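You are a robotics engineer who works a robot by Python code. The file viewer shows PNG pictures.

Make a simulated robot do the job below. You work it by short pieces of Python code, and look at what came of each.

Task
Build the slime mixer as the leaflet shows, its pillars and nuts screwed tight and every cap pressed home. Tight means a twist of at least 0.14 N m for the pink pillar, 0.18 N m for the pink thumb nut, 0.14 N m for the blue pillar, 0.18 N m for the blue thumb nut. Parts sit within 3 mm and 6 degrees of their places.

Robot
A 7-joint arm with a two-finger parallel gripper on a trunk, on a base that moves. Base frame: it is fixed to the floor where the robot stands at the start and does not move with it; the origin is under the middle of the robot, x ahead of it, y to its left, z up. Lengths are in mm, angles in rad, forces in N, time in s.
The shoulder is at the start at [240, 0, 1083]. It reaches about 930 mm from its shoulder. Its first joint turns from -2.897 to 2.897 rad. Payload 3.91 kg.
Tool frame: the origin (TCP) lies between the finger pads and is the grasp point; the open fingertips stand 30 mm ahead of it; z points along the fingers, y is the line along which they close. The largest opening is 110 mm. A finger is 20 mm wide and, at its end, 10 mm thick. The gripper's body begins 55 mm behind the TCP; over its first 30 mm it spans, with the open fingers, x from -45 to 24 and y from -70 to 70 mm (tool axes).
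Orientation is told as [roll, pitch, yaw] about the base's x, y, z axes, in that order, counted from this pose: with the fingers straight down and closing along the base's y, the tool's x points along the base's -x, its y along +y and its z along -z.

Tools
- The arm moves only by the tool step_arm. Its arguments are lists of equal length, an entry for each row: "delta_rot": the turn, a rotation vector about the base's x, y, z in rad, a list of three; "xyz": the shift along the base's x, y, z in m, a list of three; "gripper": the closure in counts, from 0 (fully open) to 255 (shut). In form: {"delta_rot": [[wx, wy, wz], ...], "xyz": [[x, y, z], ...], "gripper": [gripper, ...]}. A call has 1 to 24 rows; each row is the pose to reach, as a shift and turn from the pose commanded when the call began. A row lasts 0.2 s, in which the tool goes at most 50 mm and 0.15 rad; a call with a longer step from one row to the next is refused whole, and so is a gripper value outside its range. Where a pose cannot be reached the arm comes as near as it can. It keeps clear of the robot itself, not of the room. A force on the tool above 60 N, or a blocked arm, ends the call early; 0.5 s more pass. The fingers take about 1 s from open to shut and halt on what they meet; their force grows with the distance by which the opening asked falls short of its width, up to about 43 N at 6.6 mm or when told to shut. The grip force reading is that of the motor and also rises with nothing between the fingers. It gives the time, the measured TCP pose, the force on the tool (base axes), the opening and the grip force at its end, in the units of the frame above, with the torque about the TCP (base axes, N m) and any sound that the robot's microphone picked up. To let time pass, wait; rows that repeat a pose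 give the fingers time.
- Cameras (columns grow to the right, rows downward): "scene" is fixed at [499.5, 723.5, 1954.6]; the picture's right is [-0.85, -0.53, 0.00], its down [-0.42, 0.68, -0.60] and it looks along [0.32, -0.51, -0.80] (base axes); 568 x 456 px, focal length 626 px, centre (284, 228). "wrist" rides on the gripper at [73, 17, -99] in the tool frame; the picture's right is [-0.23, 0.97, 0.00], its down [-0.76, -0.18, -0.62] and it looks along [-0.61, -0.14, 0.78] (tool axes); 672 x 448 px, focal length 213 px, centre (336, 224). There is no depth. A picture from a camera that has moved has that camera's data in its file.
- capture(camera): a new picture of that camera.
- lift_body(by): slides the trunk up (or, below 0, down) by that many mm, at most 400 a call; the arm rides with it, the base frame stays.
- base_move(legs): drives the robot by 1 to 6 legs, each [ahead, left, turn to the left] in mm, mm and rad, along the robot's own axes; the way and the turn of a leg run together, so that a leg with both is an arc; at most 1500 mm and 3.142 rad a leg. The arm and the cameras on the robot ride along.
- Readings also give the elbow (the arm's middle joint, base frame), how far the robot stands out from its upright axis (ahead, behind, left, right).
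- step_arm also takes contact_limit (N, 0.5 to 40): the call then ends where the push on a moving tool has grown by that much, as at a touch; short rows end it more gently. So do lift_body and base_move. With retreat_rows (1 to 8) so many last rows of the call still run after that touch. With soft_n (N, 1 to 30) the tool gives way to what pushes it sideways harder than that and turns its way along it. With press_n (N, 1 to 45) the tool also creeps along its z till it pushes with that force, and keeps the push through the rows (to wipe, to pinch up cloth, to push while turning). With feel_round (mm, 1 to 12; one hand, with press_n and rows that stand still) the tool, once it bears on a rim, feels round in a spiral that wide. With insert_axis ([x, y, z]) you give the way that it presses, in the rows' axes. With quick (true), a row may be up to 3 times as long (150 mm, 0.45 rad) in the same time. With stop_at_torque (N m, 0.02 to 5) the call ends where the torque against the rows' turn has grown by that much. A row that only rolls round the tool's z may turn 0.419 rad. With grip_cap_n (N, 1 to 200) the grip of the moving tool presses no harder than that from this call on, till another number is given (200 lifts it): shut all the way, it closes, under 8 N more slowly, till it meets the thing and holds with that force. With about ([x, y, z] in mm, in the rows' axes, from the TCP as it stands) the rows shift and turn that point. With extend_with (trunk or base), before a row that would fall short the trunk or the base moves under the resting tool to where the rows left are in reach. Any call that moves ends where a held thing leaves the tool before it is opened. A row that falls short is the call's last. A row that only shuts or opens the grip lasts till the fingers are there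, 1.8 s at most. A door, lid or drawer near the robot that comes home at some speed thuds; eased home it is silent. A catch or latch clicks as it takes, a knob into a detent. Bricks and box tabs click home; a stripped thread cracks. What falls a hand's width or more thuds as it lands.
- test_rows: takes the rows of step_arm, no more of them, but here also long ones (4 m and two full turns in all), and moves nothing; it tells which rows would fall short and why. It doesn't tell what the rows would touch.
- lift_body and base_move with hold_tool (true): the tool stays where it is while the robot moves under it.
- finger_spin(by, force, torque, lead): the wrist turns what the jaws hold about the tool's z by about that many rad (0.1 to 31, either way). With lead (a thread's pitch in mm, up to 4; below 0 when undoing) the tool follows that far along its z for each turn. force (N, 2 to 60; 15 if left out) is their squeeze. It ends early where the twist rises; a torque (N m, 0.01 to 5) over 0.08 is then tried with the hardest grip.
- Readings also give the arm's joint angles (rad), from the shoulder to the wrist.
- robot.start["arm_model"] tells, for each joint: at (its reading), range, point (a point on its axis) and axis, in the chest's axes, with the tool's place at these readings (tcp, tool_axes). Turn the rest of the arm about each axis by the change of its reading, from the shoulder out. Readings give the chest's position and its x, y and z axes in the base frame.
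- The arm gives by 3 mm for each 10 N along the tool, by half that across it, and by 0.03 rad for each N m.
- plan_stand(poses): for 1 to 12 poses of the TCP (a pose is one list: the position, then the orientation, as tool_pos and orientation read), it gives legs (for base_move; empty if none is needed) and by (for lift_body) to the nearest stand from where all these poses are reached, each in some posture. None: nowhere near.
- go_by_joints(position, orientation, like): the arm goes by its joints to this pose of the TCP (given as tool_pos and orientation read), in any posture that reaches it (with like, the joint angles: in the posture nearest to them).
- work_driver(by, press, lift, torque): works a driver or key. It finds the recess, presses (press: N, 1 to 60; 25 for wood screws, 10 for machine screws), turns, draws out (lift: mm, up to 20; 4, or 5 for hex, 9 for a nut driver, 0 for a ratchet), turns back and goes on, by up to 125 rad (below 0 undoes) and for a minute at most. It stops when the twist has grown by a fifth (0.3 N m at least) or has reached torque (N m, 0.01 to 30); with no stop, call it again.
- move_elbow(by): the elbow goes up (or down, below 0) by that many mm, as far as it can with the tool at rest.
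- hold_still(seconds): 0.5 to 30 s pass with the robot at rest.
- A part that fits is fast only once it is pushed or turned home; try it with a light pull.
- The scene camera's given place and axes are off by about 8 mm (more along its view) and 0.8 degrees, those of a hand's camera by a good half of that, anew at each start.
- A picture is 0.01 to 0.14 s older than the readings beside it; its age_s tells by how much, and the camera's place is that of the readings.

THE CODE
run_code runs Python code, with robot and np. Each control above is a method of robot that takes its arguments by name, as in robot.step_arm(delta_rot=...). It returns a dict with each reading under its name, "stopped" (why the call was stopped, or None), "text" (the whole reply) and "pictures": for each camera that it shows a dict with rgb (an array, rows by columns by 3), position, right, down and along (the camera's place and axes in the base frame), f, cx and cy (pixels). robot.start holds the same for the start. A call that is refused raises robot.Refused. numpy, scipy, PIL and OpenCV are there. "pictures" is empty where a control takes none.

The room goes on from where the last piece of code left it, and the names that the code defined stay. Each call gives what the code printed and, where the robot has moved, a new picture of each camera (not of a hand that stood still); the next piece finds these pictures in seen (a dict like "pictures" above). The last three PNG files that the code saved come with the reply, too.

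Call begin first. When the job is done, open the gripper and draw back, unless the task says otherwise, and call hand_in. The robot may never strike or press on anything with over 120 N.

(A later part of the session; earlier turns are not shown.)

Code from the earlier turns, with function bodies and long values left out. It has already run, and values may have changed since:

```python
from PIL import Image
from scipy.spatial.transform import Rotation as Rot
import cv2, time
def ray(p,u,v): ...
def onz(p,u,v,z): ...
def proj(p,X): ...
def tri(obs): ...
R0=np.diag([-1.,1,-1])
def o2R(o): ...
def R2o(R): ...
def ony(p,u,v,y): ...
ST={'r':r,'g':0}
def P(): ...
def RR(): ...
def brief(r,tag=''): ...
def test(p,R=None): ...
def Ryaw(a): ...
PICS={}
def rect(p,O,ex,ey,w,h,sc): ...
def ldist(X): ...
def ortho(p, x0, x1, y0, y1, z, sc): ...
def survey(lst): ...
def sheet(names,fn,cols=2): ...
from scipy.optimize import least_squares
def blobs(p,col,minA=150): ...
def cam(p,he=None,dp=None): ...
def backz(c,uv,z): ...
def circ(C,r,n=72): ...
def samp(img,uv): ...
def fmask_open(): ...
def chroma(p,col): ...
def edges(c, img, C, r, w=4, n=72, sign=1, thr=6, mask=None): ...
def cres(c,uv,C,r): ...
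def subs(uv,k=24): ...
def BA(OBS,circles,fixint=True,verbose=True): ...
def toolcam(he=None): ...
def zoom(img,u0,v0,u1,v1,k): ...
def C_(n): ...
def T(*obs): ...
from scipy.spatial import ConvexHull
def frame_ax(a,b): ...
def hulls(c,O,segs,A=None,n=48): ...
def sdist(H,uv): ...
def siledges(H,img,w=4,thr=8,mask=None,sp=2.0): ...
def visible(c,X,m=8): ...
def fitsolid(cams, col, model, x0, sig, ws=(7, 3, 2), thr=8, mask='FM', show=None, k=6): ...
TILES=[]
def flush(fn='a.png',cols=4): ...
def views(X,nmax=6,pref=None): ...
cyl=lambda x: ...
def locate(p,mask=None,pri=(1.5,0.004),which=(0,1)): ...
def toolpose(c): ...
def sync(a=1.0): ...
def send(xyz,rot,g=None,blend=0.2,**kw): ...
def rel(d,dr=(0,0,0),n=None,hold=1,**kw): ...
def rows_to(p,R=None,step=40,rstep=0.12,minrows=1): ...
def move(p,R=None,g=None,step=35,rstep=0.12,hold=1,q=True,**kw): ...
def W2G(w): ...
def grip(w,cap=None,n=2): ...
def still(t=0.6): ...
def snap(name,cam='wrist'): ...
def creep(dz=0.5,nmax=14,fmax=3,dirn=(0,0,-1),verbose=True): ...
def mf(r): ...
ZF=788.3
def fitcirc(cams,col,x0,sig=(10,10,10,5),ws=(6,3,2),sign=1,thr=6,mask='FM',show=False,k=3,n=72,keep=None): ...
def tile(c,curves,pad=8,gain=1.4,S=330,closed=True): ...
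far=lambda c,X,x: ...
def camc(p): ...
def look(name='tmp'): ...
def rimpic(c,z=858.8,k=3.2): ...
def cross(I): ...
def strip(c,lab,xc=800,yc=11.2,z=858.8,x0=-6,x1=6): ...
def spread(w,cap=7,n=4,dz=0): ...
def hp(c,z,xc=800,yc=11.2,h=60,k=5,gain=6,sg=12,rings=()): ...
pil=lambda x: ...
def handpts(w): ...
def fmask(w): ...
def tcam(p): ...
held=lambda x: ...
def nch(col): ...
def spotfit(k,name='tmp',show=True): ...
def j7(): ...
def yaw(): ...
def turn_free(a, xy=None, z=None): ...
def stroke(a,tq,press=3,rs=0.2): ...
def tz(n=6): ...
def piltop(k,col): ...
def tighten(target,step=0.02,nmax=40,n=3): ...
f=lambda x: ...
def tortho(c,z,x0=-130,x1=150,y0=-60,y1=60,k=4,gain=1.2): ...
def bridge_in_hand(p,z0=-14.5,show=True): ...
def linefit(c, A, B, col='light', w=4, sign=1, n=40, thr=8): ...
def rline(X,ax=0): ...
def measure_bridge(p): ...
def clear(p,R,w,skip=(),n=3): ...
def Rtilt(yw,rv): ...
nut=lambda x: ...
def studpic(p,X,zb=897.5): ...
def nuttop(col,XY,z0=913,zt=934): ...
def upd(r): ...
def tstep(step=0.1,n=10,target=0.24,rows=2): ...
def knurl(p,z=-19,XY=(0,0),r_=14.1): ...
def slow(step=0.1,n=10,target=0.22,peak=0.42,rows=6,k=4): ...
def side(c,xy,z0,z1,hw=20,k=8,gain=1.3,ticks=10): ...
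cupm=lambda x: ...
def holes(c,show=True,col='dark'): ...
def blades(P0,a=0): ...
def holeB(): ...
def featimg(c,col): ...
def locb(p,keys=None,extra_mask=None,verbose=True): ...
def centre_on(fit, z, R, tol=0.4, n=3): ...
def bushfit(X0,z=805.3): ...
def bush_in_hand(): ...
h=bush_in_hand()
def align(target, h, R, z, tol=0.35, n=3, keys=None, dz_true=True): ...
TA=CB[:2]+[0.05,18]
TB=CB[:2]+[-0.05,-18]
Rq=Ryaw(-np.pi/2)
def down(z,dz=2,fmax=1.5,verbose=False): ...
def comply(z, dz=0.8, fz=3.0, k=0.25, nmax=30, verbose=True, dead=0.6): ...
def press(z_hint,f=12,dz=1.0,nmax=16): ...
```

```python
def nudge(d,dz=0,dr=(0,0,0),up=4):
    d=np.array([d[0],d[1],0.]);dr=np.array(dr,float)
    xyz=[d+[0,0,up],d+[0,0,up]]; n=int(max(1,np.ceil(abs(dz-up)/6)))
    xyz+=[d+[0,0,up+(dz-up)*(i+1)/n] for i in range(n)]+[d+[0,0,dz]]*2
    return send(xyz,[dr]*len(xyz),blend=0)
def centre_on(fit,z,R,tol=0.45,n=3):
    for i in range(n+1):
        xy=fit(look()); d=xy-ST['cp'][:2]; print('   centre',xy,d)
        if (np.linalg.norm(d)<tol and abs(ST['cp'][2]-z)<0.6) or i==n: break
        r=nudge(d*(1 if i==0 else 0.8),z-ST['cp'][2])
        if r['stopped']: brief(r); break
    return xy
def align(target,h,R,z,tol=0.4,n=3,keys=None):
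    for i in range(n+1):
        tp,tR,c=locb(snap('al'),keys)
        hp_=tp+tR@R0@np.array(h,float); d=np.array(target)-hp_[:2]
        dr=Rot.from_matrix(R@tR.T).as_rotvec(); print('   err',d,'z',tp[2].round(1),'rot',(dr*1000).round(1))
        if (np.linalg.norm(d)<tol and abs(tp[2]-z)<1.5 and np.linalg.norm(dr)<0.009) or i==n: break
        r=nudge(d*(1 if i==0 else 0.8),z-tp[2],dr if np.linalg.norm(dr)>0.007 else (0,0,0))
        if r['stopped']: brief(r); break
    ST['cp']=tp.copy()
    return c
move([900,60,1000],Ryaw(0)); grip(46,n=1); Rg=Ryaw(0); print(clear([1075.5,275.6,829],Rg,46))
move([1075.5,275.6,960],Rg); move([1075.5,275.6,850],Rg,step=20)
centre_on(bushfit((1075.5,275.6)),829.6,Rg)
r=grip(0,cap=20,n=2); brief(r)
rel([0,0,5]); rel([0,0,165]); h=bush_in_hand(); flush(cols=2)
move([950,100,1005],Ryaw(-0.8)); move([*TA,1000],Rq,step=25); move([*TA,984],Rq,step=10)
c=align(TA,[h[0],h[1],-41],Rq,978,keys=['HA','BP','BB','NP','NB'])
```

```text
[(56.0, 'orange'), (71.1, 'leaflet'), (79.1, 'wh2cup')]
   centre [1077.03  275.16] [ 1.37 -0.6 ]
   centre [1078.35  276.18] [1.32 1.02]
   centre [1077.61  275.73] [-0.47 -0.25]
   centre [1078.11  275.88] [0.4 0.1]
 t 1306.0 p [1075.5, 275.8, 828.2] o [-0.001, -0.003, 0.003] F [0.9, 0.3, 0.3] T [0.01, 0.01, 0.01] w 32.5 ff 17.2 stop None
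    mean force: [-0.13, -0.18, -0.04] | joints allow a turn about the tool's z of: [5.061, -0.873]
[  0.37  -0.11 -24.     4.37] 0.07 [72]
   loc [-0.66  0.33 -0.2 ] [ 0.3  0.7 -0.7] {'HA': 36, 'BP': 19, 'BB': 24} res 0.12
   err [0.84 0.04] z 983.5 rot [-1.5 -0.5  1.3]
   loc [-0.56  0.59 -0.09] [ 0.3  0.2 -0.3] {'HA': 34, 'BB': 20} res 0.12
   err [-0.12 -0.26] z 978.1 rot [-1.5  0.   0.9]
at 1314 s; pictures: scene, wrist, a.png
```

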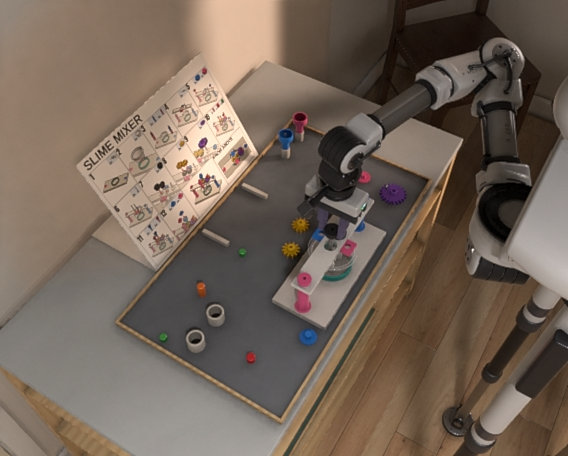

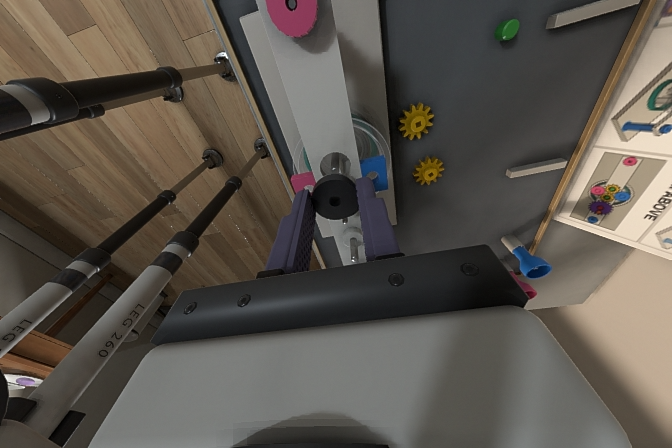

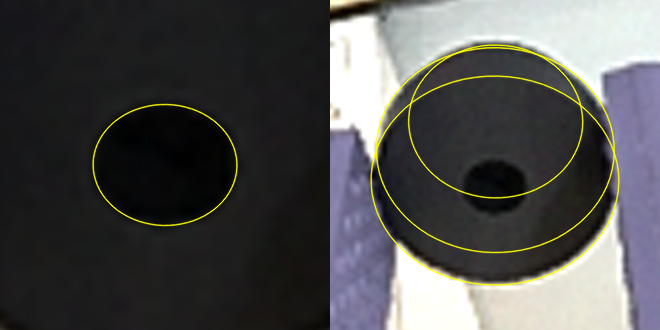

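```python
if down(940,2.5):
    comply(926,nmax=20)
```

```text
down: z 940.0 F [-0.05  0.03 -0.47] max 0.74
  cp [799.98  29.77 939.2 ] rd [799.8, 30.6, 939.2] F [ 0.    0.11 -0.16] T [-0.03, 0.04, -0.01]
  cp [799.98  29.77 938.4 ] rd [799.8, 30.6, 939.2] F [-0.18 -0.06  0.09] T [0.01, -0.02, 0.02]
  cp [799.98  29.77 937.6 ] rd [800.8, 29.6, 937.7] F [ 0.03  0.33 -0.06] T [0.01, 0.02, 0.0]
  cp [799.98  29.77 936.8 ] rd [800.5, 30.9, 937.5] F [ 0.21 -0.24 -0.72] T [-0.02, 0.0, 0.02]
  cp [799.98  29.77 936.  ] rd [800.3, 28.9, 935.2] F [-0.08 -0.42 -0.13] T [0.0, 0.01, 0.01]
  cp [799.98  29.77 935.2 ] rd [801.1, 28.5, 934.9] F [0.38 0.07 0.15] T [0.0, 0.01, 0.02]
  cp [799.98  29.77 934.4 ] rd [801.2, 28.5, 934.9] F [-0.31  0.03  0.18] T [0.02, 0.02, -0.01]
  cp [799.98  29.77 933.6 ] rd [799.8, 29.6, 934.3] F [-0.31  0.11 -0.26] T [-0.01, 0.03, -0.02]
  cp [799.98  29.77 932.8 ] rd [800.5, 30.1, 933.7] F [ 0.48  0.2  -0.17] T [0.0, -0.03, 0.0]
  cp [799.98  29.77 932.  ] rd [800.1, 28.8, 932.5] F [-0.07  0.11  0.04] T [0.02, 0.01, 0.01]
  cp [799.98  29.77 931.2 ] rd [799.3, 29.8, 931.1] F [-0.17 -0.36 -0.43] T [0.01, 0.02, -0.02]
  cp [799.98  29.77 930.4 ] rd [799.3, 29.7, 931.1] F [-0.08  0.23 -0.24] T [-0.01, -0.03, 0.0]
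  cp [799.98  29.77 929.6 ] rd [799.7, 29.9, 930.2] F [ 0.11  0.11 -0.19] T [0.0, -0.04, 0.01]
  cp [799.98  29.77 928.8 ] rd [799.9, 29.3, 930.1] F [ 0.11 -0.28 -0.26] T [0.01, -0.02, -0.01]
  cp [799.98  29.77 928.  ] rd [799.7, 29.4, 928.8] F [-0.22 -0.43  1.42] T [0.01, -0.02, 0.03]
  cp [799.98  29.77 927.2 ] rd [799.7, 29.4, 928.8] F [ 0.4 -0.2  2.9] T [0.0, -0.02, 0.01]
  cp [799.98  29.77 926.4 ] rd [799.7, 29.4, 928.8] F [ 0.   -0.36  5.65] T [0.01, 0.02, 0.0]
at 1344 s; pictures: scene, wrist
```

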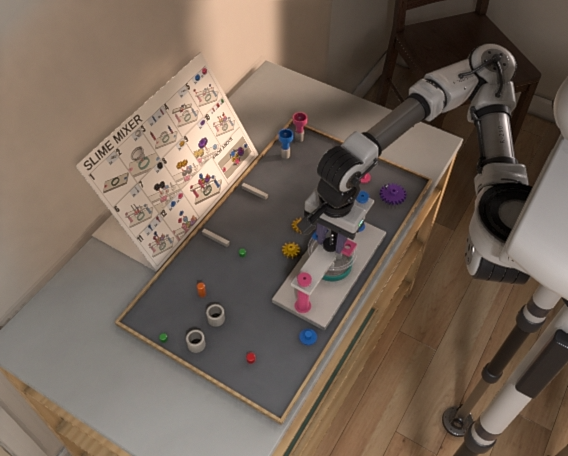

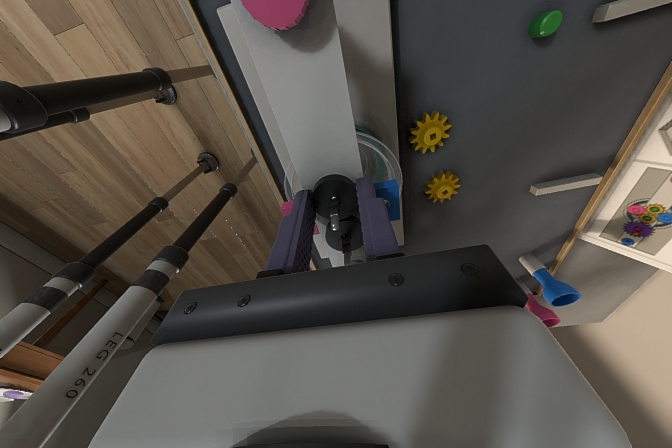

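```python
rel([0,0,2.2],blend=0); grip(44,cap=200,n=2); rel([0,0,14],n=2,blend=0); grip(13,n=2)
press(935.5,10)
rel([0,0,8],blend=0); grip(44,n=1); rel([0,0,50]); sync(0.5)
move([885,0,985],Ryaw(0))
pt=[880,9,935]; print(clear(pt,Ryaw(0),44))
move(pt,Ryaw(0),step=15); tpA,_,cA=locb(snap('sqA'),['BB','NP','NB'])
move([880,-27,935],Ryaw(0)); tpB,_,cB=locb(snap('sqB'),['BB','NP','NB'])
def sqpic(c,T_,ang,z=922,k=30,h=10,side_=5.7,gain=1.6):
    I=np.clip(ortho(c,T_[0]-h,T_[0]+h,T_[1]-h,T_[1]+h,z,k)*gain,0,255).astype(np.uint8).copy()
    a=np.radians(ang+45+90*np.arange(4)); q=np.c_[h*k-np.sin(a)*side_/2**.5*k*1.35,h*k-np.cos(a)*side_/2**.5*k*1.35]
    cv2.polylines(I,[np.round(q).astype(np.int32)],True,(255,255,0),1,cv2.LINE_AA); return I
Image.fromarray(np.hstack([sqpic(cA,TA,0),sqpic(cB,TB,15)])).save('a.png')
```

```text
cp 937.0 rd 936.5 [ 0.42  0.09 -0.2 ]
  cp 936.0 rd 935.4 [ 0.19  0.16 -0.02]
  cp 935.0 rd 935.4 [ 0.15 -0.09  2.66]
  cp 934.0 rd 935.4 [-0.41  1.42  5.45]
  cp 933.0 rd 935.4 [-0.4   0.11  7.93]
  cp 932.0 rd 935.3 [-0.13 -0.21 10.66]
[(25.2, 'brk'), (47.5, 'bridge'), (48.4, 'bowl')]
   loc [ 0.16 -0.78 -0.47] [ 0.7 -0.6 -3.1] {'BB': 40, 'NB': 48} res 0.22
   loc [ 0.72 -1.09 -1.06] [ 0.  -0.9 -2.9] {'BB': 48, 'NB': 48} res 0.34
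at 1362 s; pictures: scene, wrist, a.png
```

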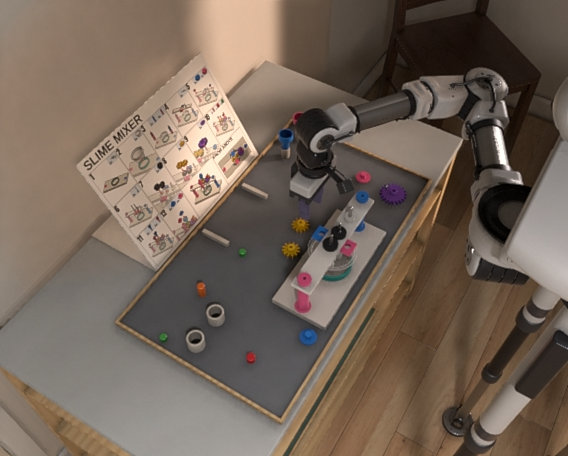

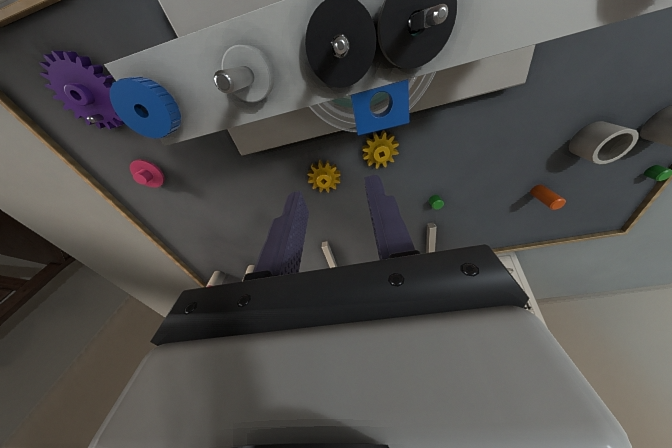

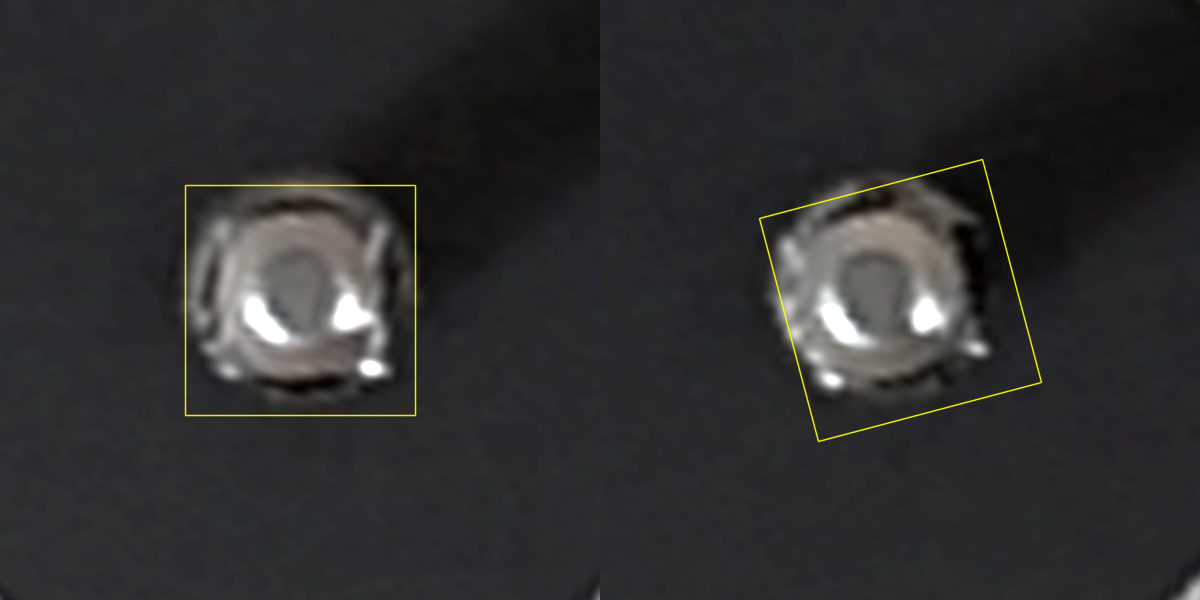

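```python
from scipy.optimize import minimize
def gear_outline(N,rt,rr,ph,wt=0.6,wp=2.15,wr=2.3,rp=None):
    rp=rp or rt-3; pts=[]
    for k in range(N):
        a=ph+2*np.pi*k/N
        for r_,w in ((rr,-wr),(rp,-wp),(rt,-wt),(rt,wt),(rp,wp),(rr,wr)):
            b=a+np.arcsin(w/r_); pts.append([r_*np.cos(b),r_*np.sin(b),0])
    return np.array(pts)
def square(sd,ph): a=ph+np.pi/4+np.arange(4)*np.pi/2; return np.c_[np.cos(a),np.sin(a),0*a]*sd/2**.5
def gear_curves(x,y,ph,zb=ZF,ht=8,hh=16):
    O=np.array([x,y,zb]); g=gear_outline(12,21,14.3,ph)
    return [O+g+[0,0,ht],circ(O+[0,0,hh],8.8),O+square(6.3,ph)+[0,0,hh],circ(O+[0,0,ht],8.8)]
for n in ('d5','d3','d2'):
    p=PICS[n]; dp,_=locate(p); c=cam(p,dp=dp)
    tile(c,gear_curves(899,20.3,np.radians(10.3)),S=440); tile(c,gear_curves(916.3,-50.9,np.radians(30.5)),S=440)
flush(cols=3)
```

```text
at 1362 s; pictures: a.png
```

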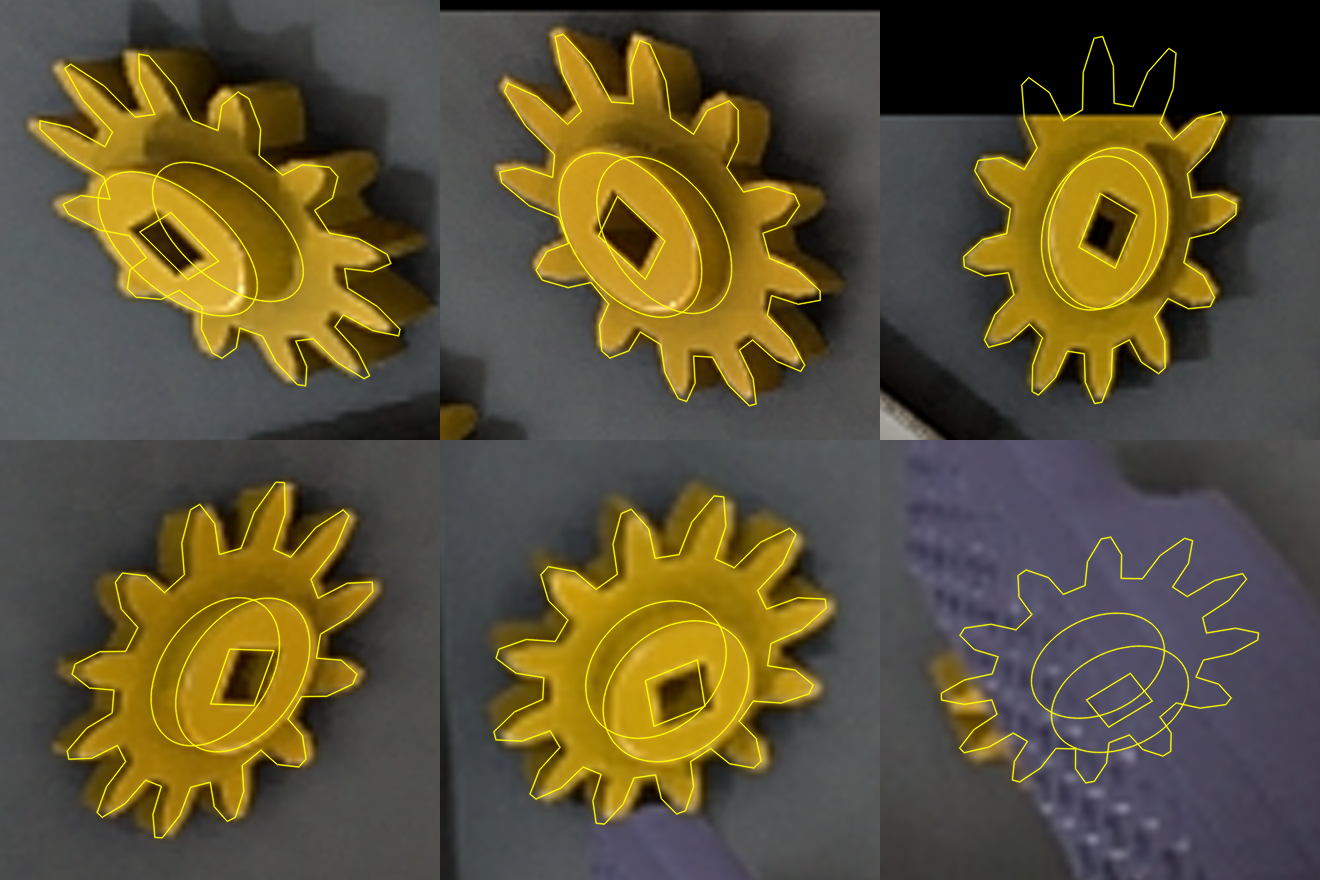

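```python
def phulls(c,sets):
    H=[]
    for X in sets:
        uv=proj(c,X); H.append(uv[ConvexHull(uv).vertices])
    return H
def fitpoly(cams,col,model,x0,sig,ws=(3,2),thr=10,mask=None,show=False,sp=1.5,S=330):
    x=np.array(x0,float);x0=x.copy();sig=np.array(sig,float)
    imgs=[featimg(c,col) for c in cams]
    for w in ws:
        E=[siledges(phulls(c,model(x)),im,w,thr,mask,sp) for c,im in zip(cams,imgs)]
        def f(u):
            xx=x0+u*sig; e=np.concatenate([sdist(phulls(c,model(xx)),e) for c,e in zip(cams,E) if len(e)])/max(0.4,w/4)
            return np.r_[np.sign(e)*np.sqrt(np.log1p(e*e)),u]
        o=least_squares(f,(x-x0)/sig,diff_step=None,max_nfev=15); x=x0+o.x*sig
    res=np.median(np.abs(np.concatenate([sdist(phulls(c,model(x)),e) for c,e in zip(cams,E) if len(e)])))
    if show:
        for c in cams: tile(c,[s_[len(s_)//2:] for s_ in model(x)],S=S)
    return x,round(float(res),2),[len(e) for e in E]
def gear_sets(N,rt,rr,ht,rh,hh):
    def m(x):
        O=np.array(x[:3]); g=gear_outline(N,rt,rr-0.5,x[3]).reshape(N,6,3)
        S=[np.vstack([t,t+[0,0,ht]])+O for t in g]
        S.append(np.vstack([circ(O,rr,24),circ(O+[0,0,ht],rr,24)])); S.append(np.vstack([circ(O,rh,24),circ(O+[0,0,hh],rh,24)]))
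        return S
    return m
ygear=gear_sets(12,21,14.3,8.2,8.8,16.5)
Rg=Ryaw(-np.pi+1e-3)
print(clear([899,20.3,828],Rg,30),clear([916.3,-50.9,828],Rg,30))
move([920,10,1000],Ryaw(0)); grip(30,n=1); turn_free(-np.pi+1e-3); move([905,20.3,900],Rg,step=20,q=False); move([899,20.3,865],Rg,step=10,contact_limit=6)
c=look('g1'); xg,e,ne=fitpoly([c],nch('yellow'),ygear,[899,20.3,ZF,np.radians(10.3)],[2,2,.1,.05],mask=fmask(30),show=True,S=500); print(xg[:3],np.degrees(xg[3]),e,ne); flush(cols=1)
```

```text
[(8.0, 'brk'), (23.0, 'bowl'), (24.0, 'plate')] [(22.1, 'brk'), (28.2, 'bowl'), (41.3, 'plate')]
 t 1367.7 p [905.6, 20.3, 900.9] o [-0.002, -0.002, -3.138] F [-0.6, 0.7, -0.6] T [0.0, 0.0, 0.01] w 30.2 ff 0.1 stop None
    joints allow a turn about the tool's z of: [1.92, -4.014]
[900.09  20.2  788.34] 10.073821151920889 0.47 [135]
at 1370 s; pictures: scene, wrist, a.png
```

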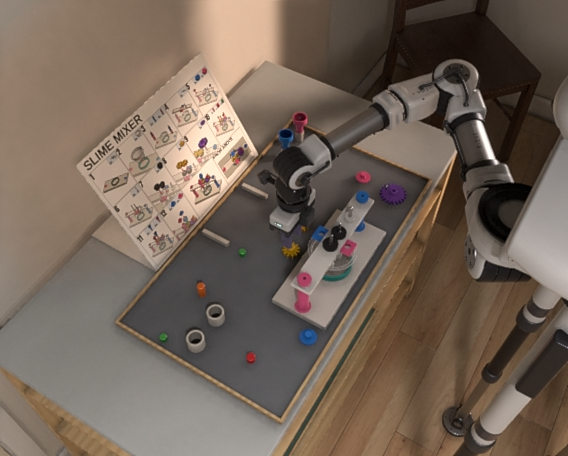

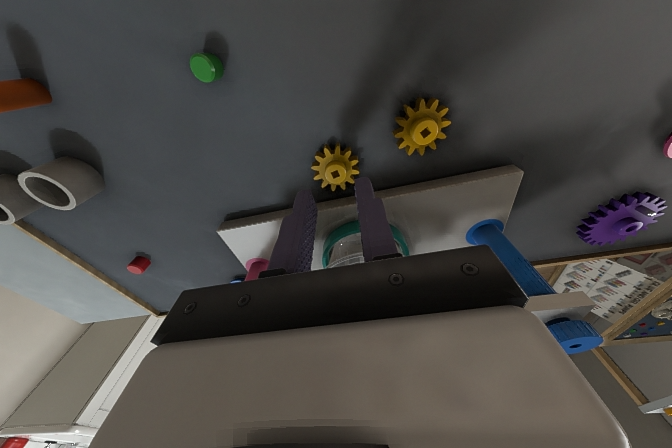

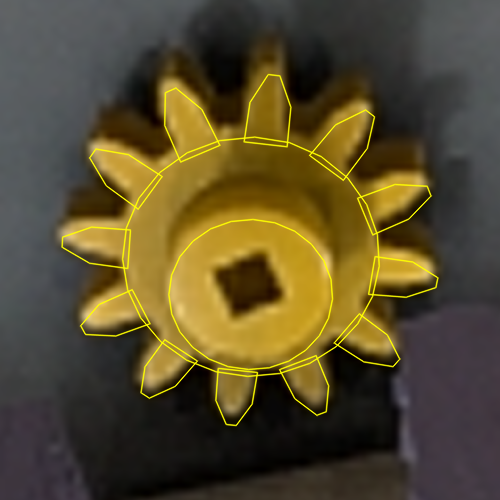

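```python
def gearfit(x0,model=None,col='yellow'):
    def f(c):
        x,e,ne=fitpoly([c],nch(col),model or ygear,x0,[2,2,.1,.05],mask=fmask(ST['r']['grip_width'])); ST['gear']=x; return x[:2]
    return f
r=move([xg[0],xg[1],828.5],Rg,step=6,contact_limit=4,hold=2,q=False)
if not r['stopped']:
    centre_on(gearfit(xg),828.5,Rg,n=2); print(ST['gear'],np.degrees(ST['gear'][3]))
    r=grip(0,cap=20,n=2); brief(r)
    rel([0,0,5]); rel([12,0,20]); rel([0,0,140])
    def gear_in_hand(ph0,model=ygear,col='yellow',z=-40.2):
        p=snap('gh'); c=tcam(p)
        x,e,ne=fitpoly([c],nch(col),model,[0,0,z,ph0],[1.5,1.5,.4,.06],mask=fmask(p['w']),show=True,S=500); print(x[:3],np.degrees(x[3]),e,ne); return x
    gh=gear_in_hand(np.radians(10.1)); flush(cols=1)
```

```text
t 1371.6 p [900.6, 21.4, 829.7] o [-0.002, -0.002, -3.138] F [0.9, -0.7, -0.1] T [0.0, 0.0, 0.03] w 30.2 ff 0.1 stop None
    mean force: [0.03, 0.41, -0.17] | joints allow a turn about the tool's z of: [1.92, -4.014]
   centre [900.54  19.2 ] [ 0.35 -1.24]
   centre [900.47  19.27] [-0.07  0.08]
[900.47  19.27 788.38   0.17] 9.501050177513454
 t 1374.3 p [899.6, 19.9, 829.2] o [-0.002, -0.002, -3.138] F [0.4, 0.4, 0.7] T [0.0, 0.0, 0.01] w 16.4 ff 17.0 stop None
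    mean force: [-0.04, 0.06, 0.35] | joints allow a turn about the tool's z of: [1.92, -4.014]
[ -1.17   0.24 -40.53] 10.557157809234905 0.52 [92]
at 1377 s; pictures: scene, wrist, a.png
```

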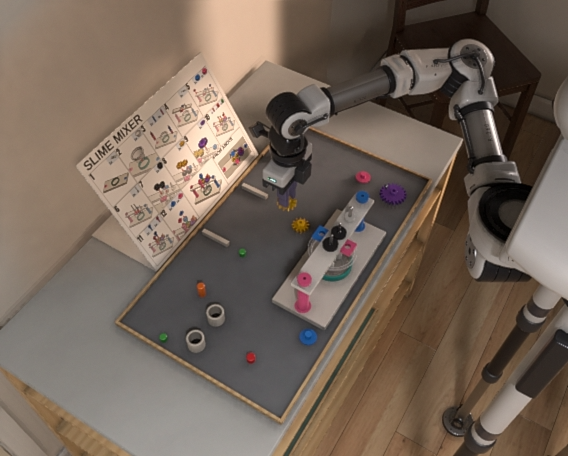

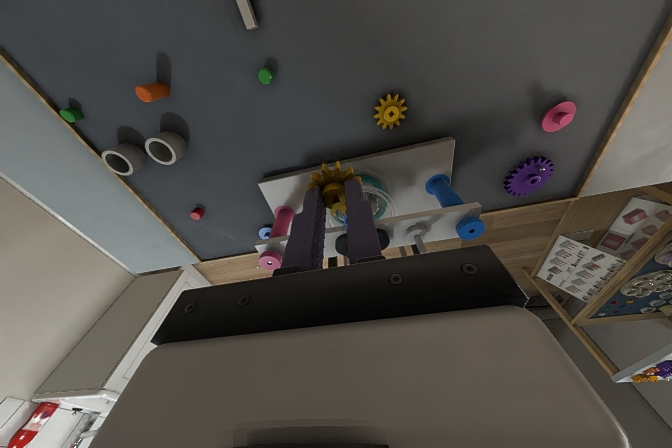

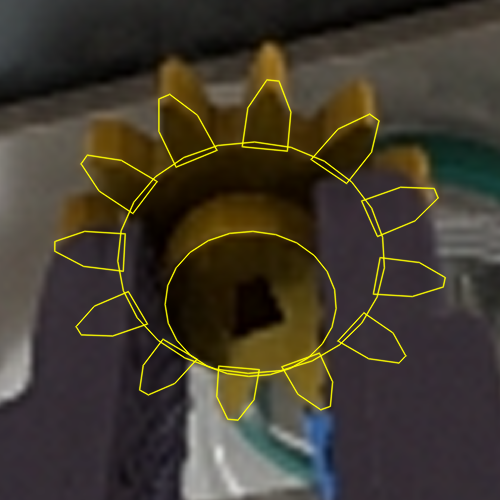

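```python
yA=np.radians(1-10.2); Rk=Ryaw(yA)
turn_free(np.pi+yA-1e-3); move([*TA,1000],Rk,step=25); move([*TA,984],Rk,step=10,hold=2)
gh=gear_in_hand(np.radians(10.1))
def borepic(p,ph,z=-24,off=(0,0),k=25,h=10):
    c=tcam(p); I=ortho(c,-h,h,-h,h,z,k).astype(float); I=np.clip(I*200/np.percentile(I,95),0,255).astype(np.uint8).copy()
    for X in (square(6.3,ph)+[*off,0],circ([*off,0],8.8)):
        q=np.c_[(h-X[:,1])*k,(h-X[:,0])*k]; cv2.polylines(I,[np.round(q).astype(np.int32)],True,(0,255,255),1,cv2.LINE_AA)
    return I
TILES.append(borepic(PICS['gh'],gh[3],gh[2]+16.5,gh[:2])); flush(cols=2)
```

```text
[ -2.38   0.47 -39.92] 8.540297002136375 0.36 [79]
at 1382 s; pictures: scene, wrist, a.png
```

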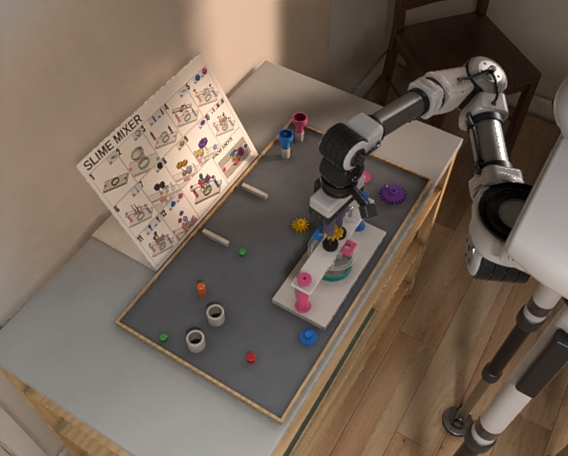

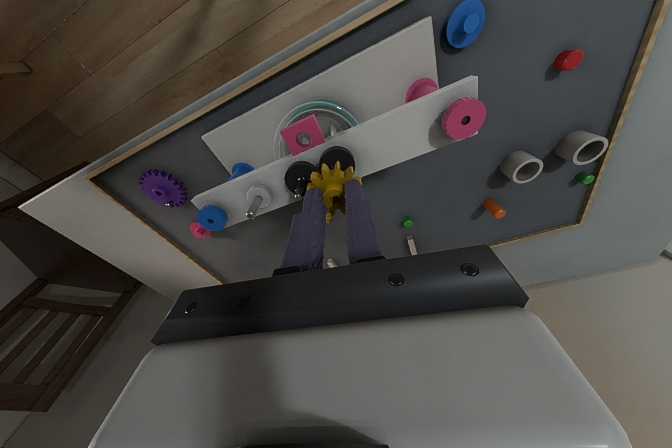

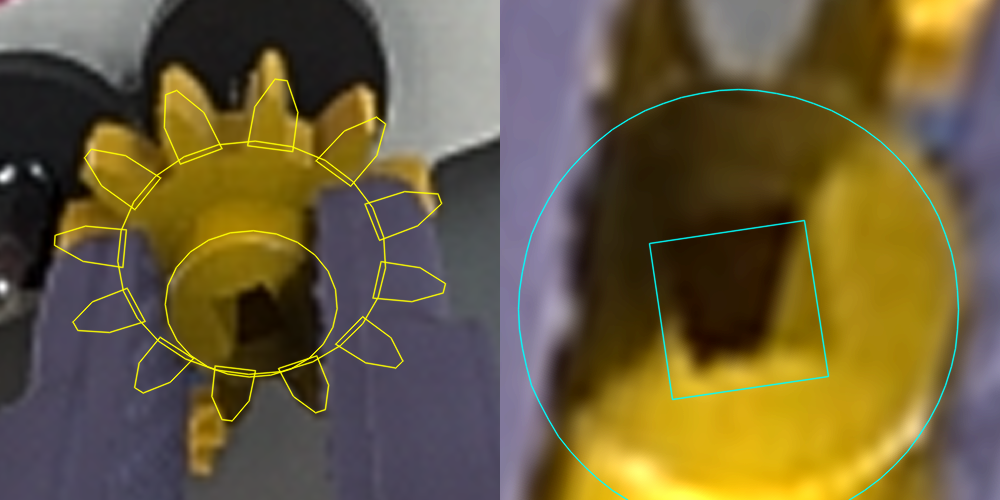

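```python
p=PICS['gh']; c=tcam(p)
for z in (-40.0,-41.0):
    x,e,ne=fitpoly([c],'yellow',ygear,[-0.8,0,z,np.radians(10)],[1.5,1.5,.02,.06],mask=fmask(p['w']),thr=20); print(x[:3],np.degrees(x[3]),e,ne)
x,e,ne=fitpoly([c],'yellow',ygear,[-0.8,0,-40.7,np.radians(10)],[1.5,1.5,.02,.06],mask=fmask(p['w']),thr=20)
cv=gear_curves(x[0],x[1],x[3],x[2],8.2,16.5); cv.append(cv[0]-[0,0,8.2])
tile(c,cv,S=900,gain=1.5); tile(c,[cv[0][:1],cv[0][36:37],cv[0][18:19],cv[0][54:55]]+[cv[4][33:34]],S=900,gain=1.5); flush(cols=2)
```

```text
[ -1.72   0.24 -40.  ] 10.475239134490833 0.21 [78]
[ -1.3    0.08 -41.  ] 10.386176298020722 0.17 [78]
at 1382 s; pictures: a.png
```

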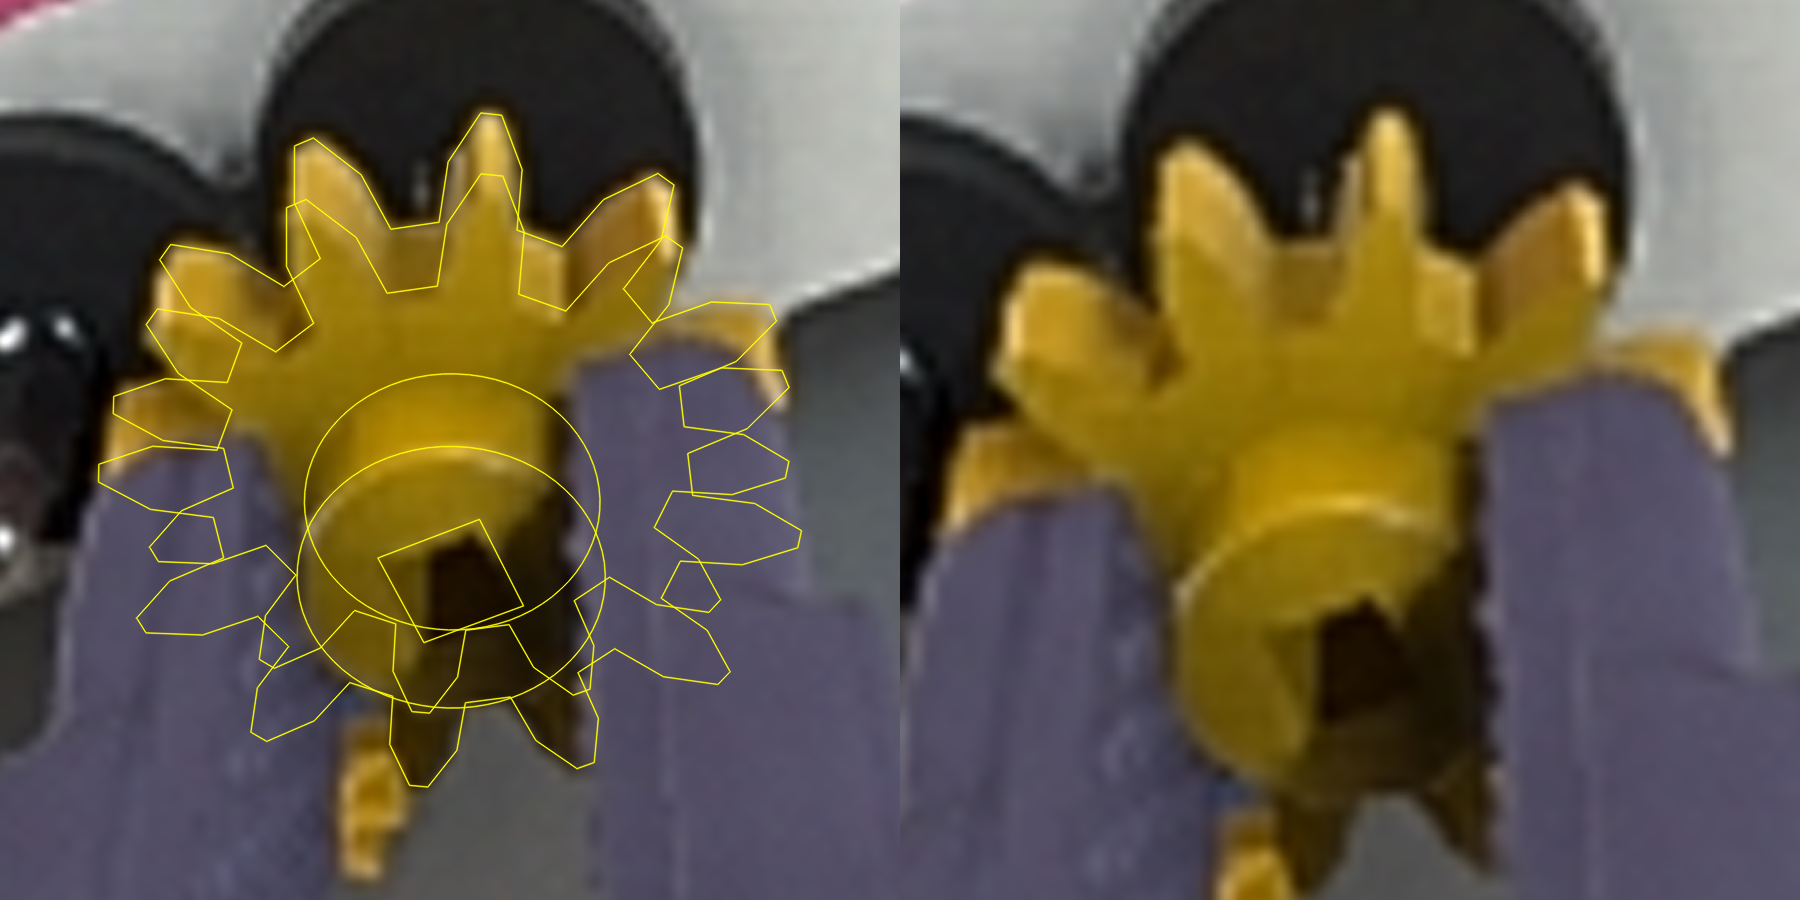

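```python
hG=[-1.3,0.1,-41]; Rk=Ryaw(np.radians(1-10.4))
c=align(TA,hG,Rk,977,keys=['BP','NP','NB'])
comply(961,dz=1.0,fz=2.0,nmax=24)
```

```text
loc [ 0.09 -1.1   0.07] [ 4.7  0.3 -1.7] {'BP': 33, 'NP': 48, 'NB': 48} res 0.13
   err [1.44 0.67] z 984.0 rot [-5.2  0.2 -0.9]
   loc [-0.07  0.18  0.35] [ 4.6  0.3 -0.6] {'BP': 31, 'NP': 48, 'NB': 36} res 0.11
   err [ 0.16 -1.27] z 977.3 rot [-5.1  0.2 -2. ]
   loc [-0.66 -0.39  0.51] [ 4.3  0.7 -1.7] {'BP': 33, 'NP': 48, 'NB': 48} res 0.10
   err [0.64 0.32] z 977.2 rot [-4.8 -0.2 -0.9]
   loc [-0.29 -0.18 -0.35] [ 4.5  0.4 -1.1] {'BP': 30, 'NP': 48, 'NB': 48} res 0.13
   err [-0.26 -0.15] z 976.1 rot [-5.   0.1 -1.5]
  cp [801.27  28.83 975.14] rd [800.7, 29.1, 976.4] F [ 0.01 -0.37 -0.16] T [-0.01, 0.01, 0.0]
  cp [801.27  28.83 974.14] rd [801.2, 29.4, 975.0] F [0.06 0.38 0.03] T [0.0, 0.01, -0.03]
  cp [801.27  28.83 973.14] rd [801.0, 30.0, 973.4] F [ 0.05 -0.02  0.12] T [-0.01, -0.01, -0.02]
  cp [801.27  28.83 972.14] rd [800.8, 29.5, 972.7] F [0.   0.44 0.08] T [0.01, 0.0, -0.01]
  cp [801.27  28.83 971.14] rd [801.2, 29.0, 971.7] F [ 0.12  0.13 -0.51] T [0.0, -0.02, 0.04]
  cp [801.27  28.83 970.14] rd [801.2, 28.9, 971.7] F [-0.21  0.08 -0.23] T [0.02, 0.03, -0.02]
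  cp [801.27  28.83 969.14] rd [802.1, 28.8, 971.2] F [ 0.21 -0.17 -0.37] T [0.02, -0.02, -0.01]
  cp [801.27  28.83 968.14] rd [802.5, 29.5, 968.9] F [-0.18  0.07 -0.17] T [0.01, 0.01, -0.02]
  cp [801.27  28.83 967.14] rd [800.9, 28.2, 969.1] F [-0.25 -0.16  0.14] T [0.03, -0.03, 0.0]
  cp [801.27  28.83 966.14] rd [800.0, 29.3, 967.6] F [-0.06 -0.03 -0.24] T [-0.01, 0.0, -0.03]
  cp [801.27  28.83 965.14] rd [799.3, 28.7, 966.5] F [ 0.06  0.27 -0.06] T [0.0, 0.01, -0.01]
  cp [801.27  28.83 964.14] rd [800.6, 28.0, 963.2] F [ 0.15  0.33 -0.35] T [-0.01, 0.0, -0.01]
  cp [801.27  28.83 963.14] rd [800.0, 29.7, 964.8] F [ 0.58 -0.06 -0.43] T [-0.03, 0.02, 0.03]
  cp [801.27  28.83 962.14] rd [802.0, 29.2, 963.4] F [0.01 0.04 0.25] T [-0.01, 0.0, 0.03]
  cp [801.27  28.83 961.14] rd [801.9, 30.1, 962.9] F [ 0.31  0.08 -0.17] T [-0.01, -0.02, -0.01]
  cp [801.27  28.83 961.  ] rd [801.9, 30.1, 963.0] F [-0.11  0.12 -0.02] T [-0.01, 0.0, 0.0]
at 1400 s; pictures: scene, wrist
```

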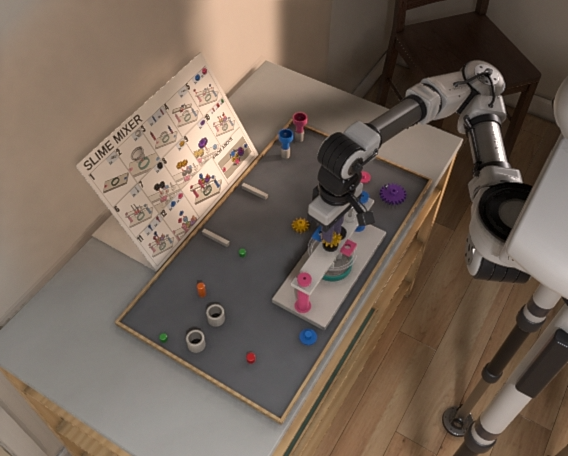

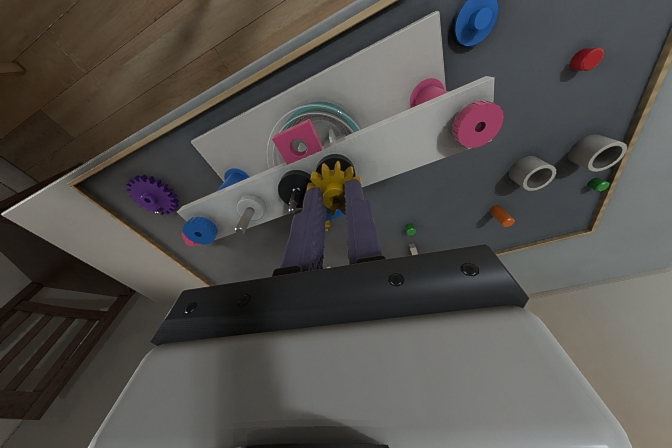

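```python
comply(942,dz=1.0,fz=3.0,nmax=24)
```

```text
cp [801.27  28.83 960.  ] rd [800.5, 29.2, 961.9] F [ 0.25  0.3  -0.05] T [0.0, -0.03, -0.01]
  cp [801.27  28.83 959.  ] rd [800.3, 29.3, 958.8] F [ 0.37  0.17 -0.16] T [-0.03, 0.04, 0.0]
  cp [801.27  28.83 958.  ] rd [800.1, 27.8, 958.2] F [-0.04 -0.08 -0.11] T [0.0, 0.0, 0.02]
  cp [801.27  28.83 957.  ] rd [800.0, 27.8, 958.2] F [ 0.04 -0.26 -0.38] T [0.0, 0.02, 0.0]
  cp [801.27  28.83 956.  ] rd [800.8, 28.8, 956.6] F [-0.08 -0.27 -0.15] T [0.03, 0.03, -0.01]
  cp [801.27  28.83 955.  ] rd [799.6, 28.3, 956.0] F [ 0.01 -0.18  0.12] T [-0.05, 0.01, -0.02]
  cp [801.27  28.83 954.  ] rd [801.0, 29.1, 954.4] F [ 0.06 -0.23 -0.56] T [0.01, 0.0, 0.01]
  cp [801.27  28.83 953.  ] rd [801.8, 29.7, 953.7] F [ 0.29  0.15 -0.53] T [0.03, -0.03, 0.01]
  cp [801.27  28.83 952.  ] rd [801.7, 29.7, 953.7] F [-0.25  0.04  0.08] T [0.02, 0.01, 0.01]
  cp [801.27  28.83 951.  ] rd [801.9, 28.0, 952.0] F [0.19 0.15 0.17] T [-0.02, 0.0, 0.02]
  cp [801.27  28.83 950.  ] rd [800.9, 29.5, 950.3] F [ 0.2   0.29 -0.1 ] T [0.0, -0.02, 0.0]
  cp [801.27  28.83 949.  ] rd [800.8, 29.4, 951.0] F [ 0.05 -0.39 -0.33] T [0.01, 0.02, -0.02]
  cp [801.27  28.83 948.  ] rd [800.1, 28.8, 948.8] F [-0.14  0.01 -0.24] T [-0.01, -0.03, -0.04]
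  cp [801.27  28.83 947.  ] rd [800.6, 26.9, 947.8] F [-0.05 -0.37 -0.14] T [0.01, -0.01, 0.0]
  cp [801.27  28.83 946.  ] rd [802.0, 28.1, 947.6] F [-0.1  -0.05  0.33] T [0.0, -0.02, -0.01]
  cp [801.27  28.83 945.  ] rd [801.9, 28.1, 947.5] F [-0.09  0.06  2.68] T [-0.05, 0.01, -0.02]
  cp [801.27  28.83 944.  ] rd [801.9, 28.1, 947.5] F [0.12 0.04 5.35] T [-0.02, 0.03, -0.04]
at 1415 s; pictures: scene, wrist
```

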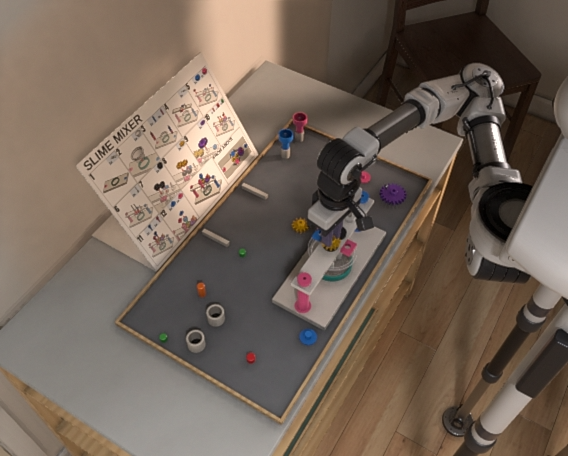

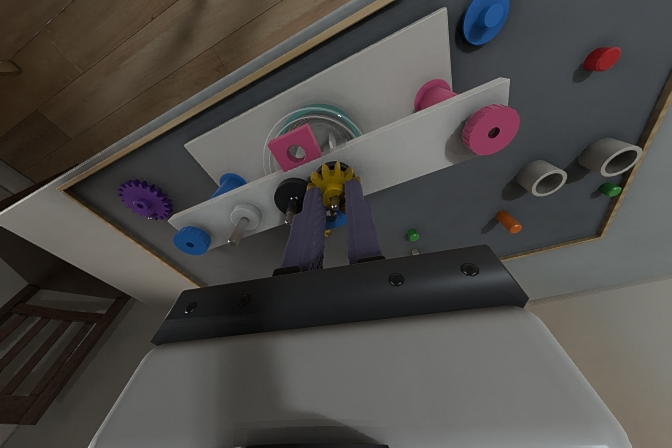

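```python
rel([0,0,1.8],blend=0); grip(26,cap=200,n=2); rel([0,0,40],n=4); grip(30,n=1); sync(0.5)
move([830,0,995],Ryaw(0)); tp,tR,c=locb(snap('ga'),['BP','BB','NP','NB'])
xa,e,ne=fitpoly([c],'yellow',gear_sets(12,21,14.3,9,8.8,17.5),[*TA,905.7,0],[1,1,1,.06],mask=fmask(30),thr=20,show=True,S=500); print(xa[:3],np.degrees(xa[3]),e,ne)
ygear=gear_sets(12,21,14.3,9,8.8,17.5)
def gearfit(x0,model=None,col='yellow'):
    def f(c):
        x,e,ne=fitpoly([c],col,model or ygear,x0,[2,2,.1,.05],mask=fmask(ST['r']['grip_width']),thr=12); ST['gear']=x; return x[:2]
    return f
move([925,-51,1000],Ryaw(0)); turn_free(-np.pi+1e-3); move([917,-51,900],Rg,step=20); move([917,-51,860],Rg,step=10,contact_limit=6)
centre_on(gearfit([917,-51,ZF,np.radians(30.5)]),829,Rg,n=3); print(ST['gear'],np.degrees(ST['gear'][3]))
c=look(); tile(c,gear_curves(*ST['gear'][[0,1,3]],ZF,9,17.5),S=500); flush(cols=2)
```

```text
loc [-1.6  -0.99  1.16] [2.1 0.2 3.3] {'BP': 48, 'BB': 39, 'NP': 48, 'NB': 48} res 0.15
[800.64  28.26 902.42] 1.0630583256297124 0.23 [165]
   centre [917.41 -51.25] [ 0.45 -0.07]
   centre [918.07 -52.2 ] [ 0.66 -0.95]
   centre [918.11 -51.98] [0.17 0.03]
[918.11 -51.98 788.26   0.53] 30.597363493921208
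at 1430 s; pictures: scene, wrist, a.png
```

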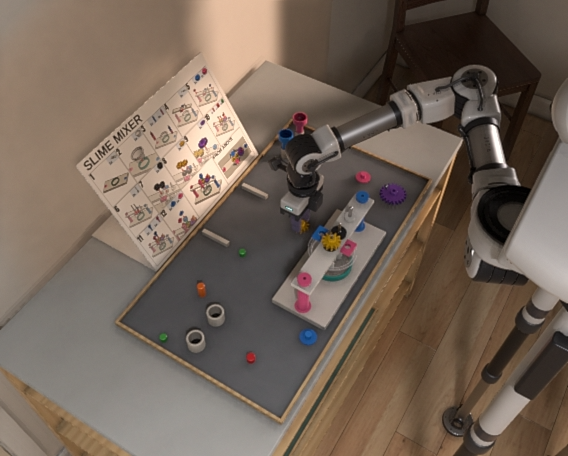

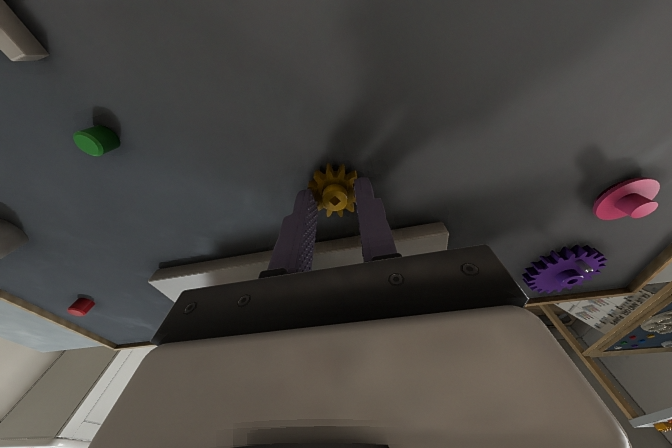

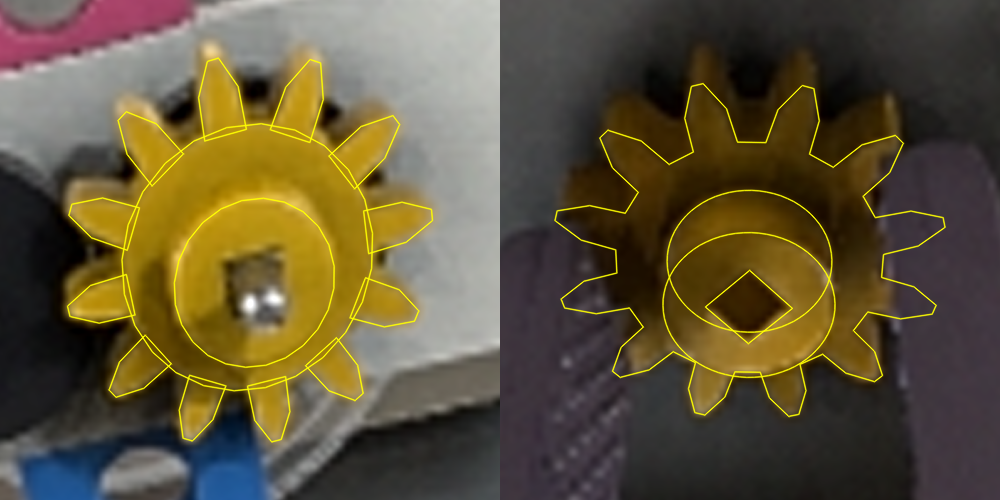

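```python
r=grip(0,cap=20,n=2); brief(r); zb=ZF-P()[2]
rel([0,0,5]); rel([0,0,165])
yB=np.radians(14-30.6); Rk=Ryaw(yB)
turn_free(np.pi+yB-1e-3); move([*TB,1000],Rk,step=25); move([*TB,984],Rk,step=10,hold=2)
p=snap('gh'); c=tcam(p)
x,e,ne=fitpoly([c],'yellow',ygear,[0,0,-40.9,np.radians(30.6)],[1.5,1.5,.02,.06],mask=fmask(p['w']),thr=20); print(zb,x[:3],np.degrees(x[3]),e,ne)
cv=gear_curves(x[0],x[1],x[3],x[2],9,17.5); cv.append(cv[0]-[0,0,9]); tile(c,cv,S=700,gain=1.5); flush(cols=1)
```

```text
t 1431.5 p [918.1, -52.6, 829.4] o [-0.002, -0.001, -3.139] F [0.0, 0.4, 0.3] T [0.0, -0.02, -0.02] w 16.5 ff 20.9 stop None
    mean force: [-0.06, -0.13, 0.15] | joints allow a turn about the tool's z of: [2.094, -3.84]
-41.10000000000002 [ -0.3    0.21 -40.9 ] 30.433855367349846 0.29 [78]
at 1439 s; pictures: scene, wrist, a.png
```

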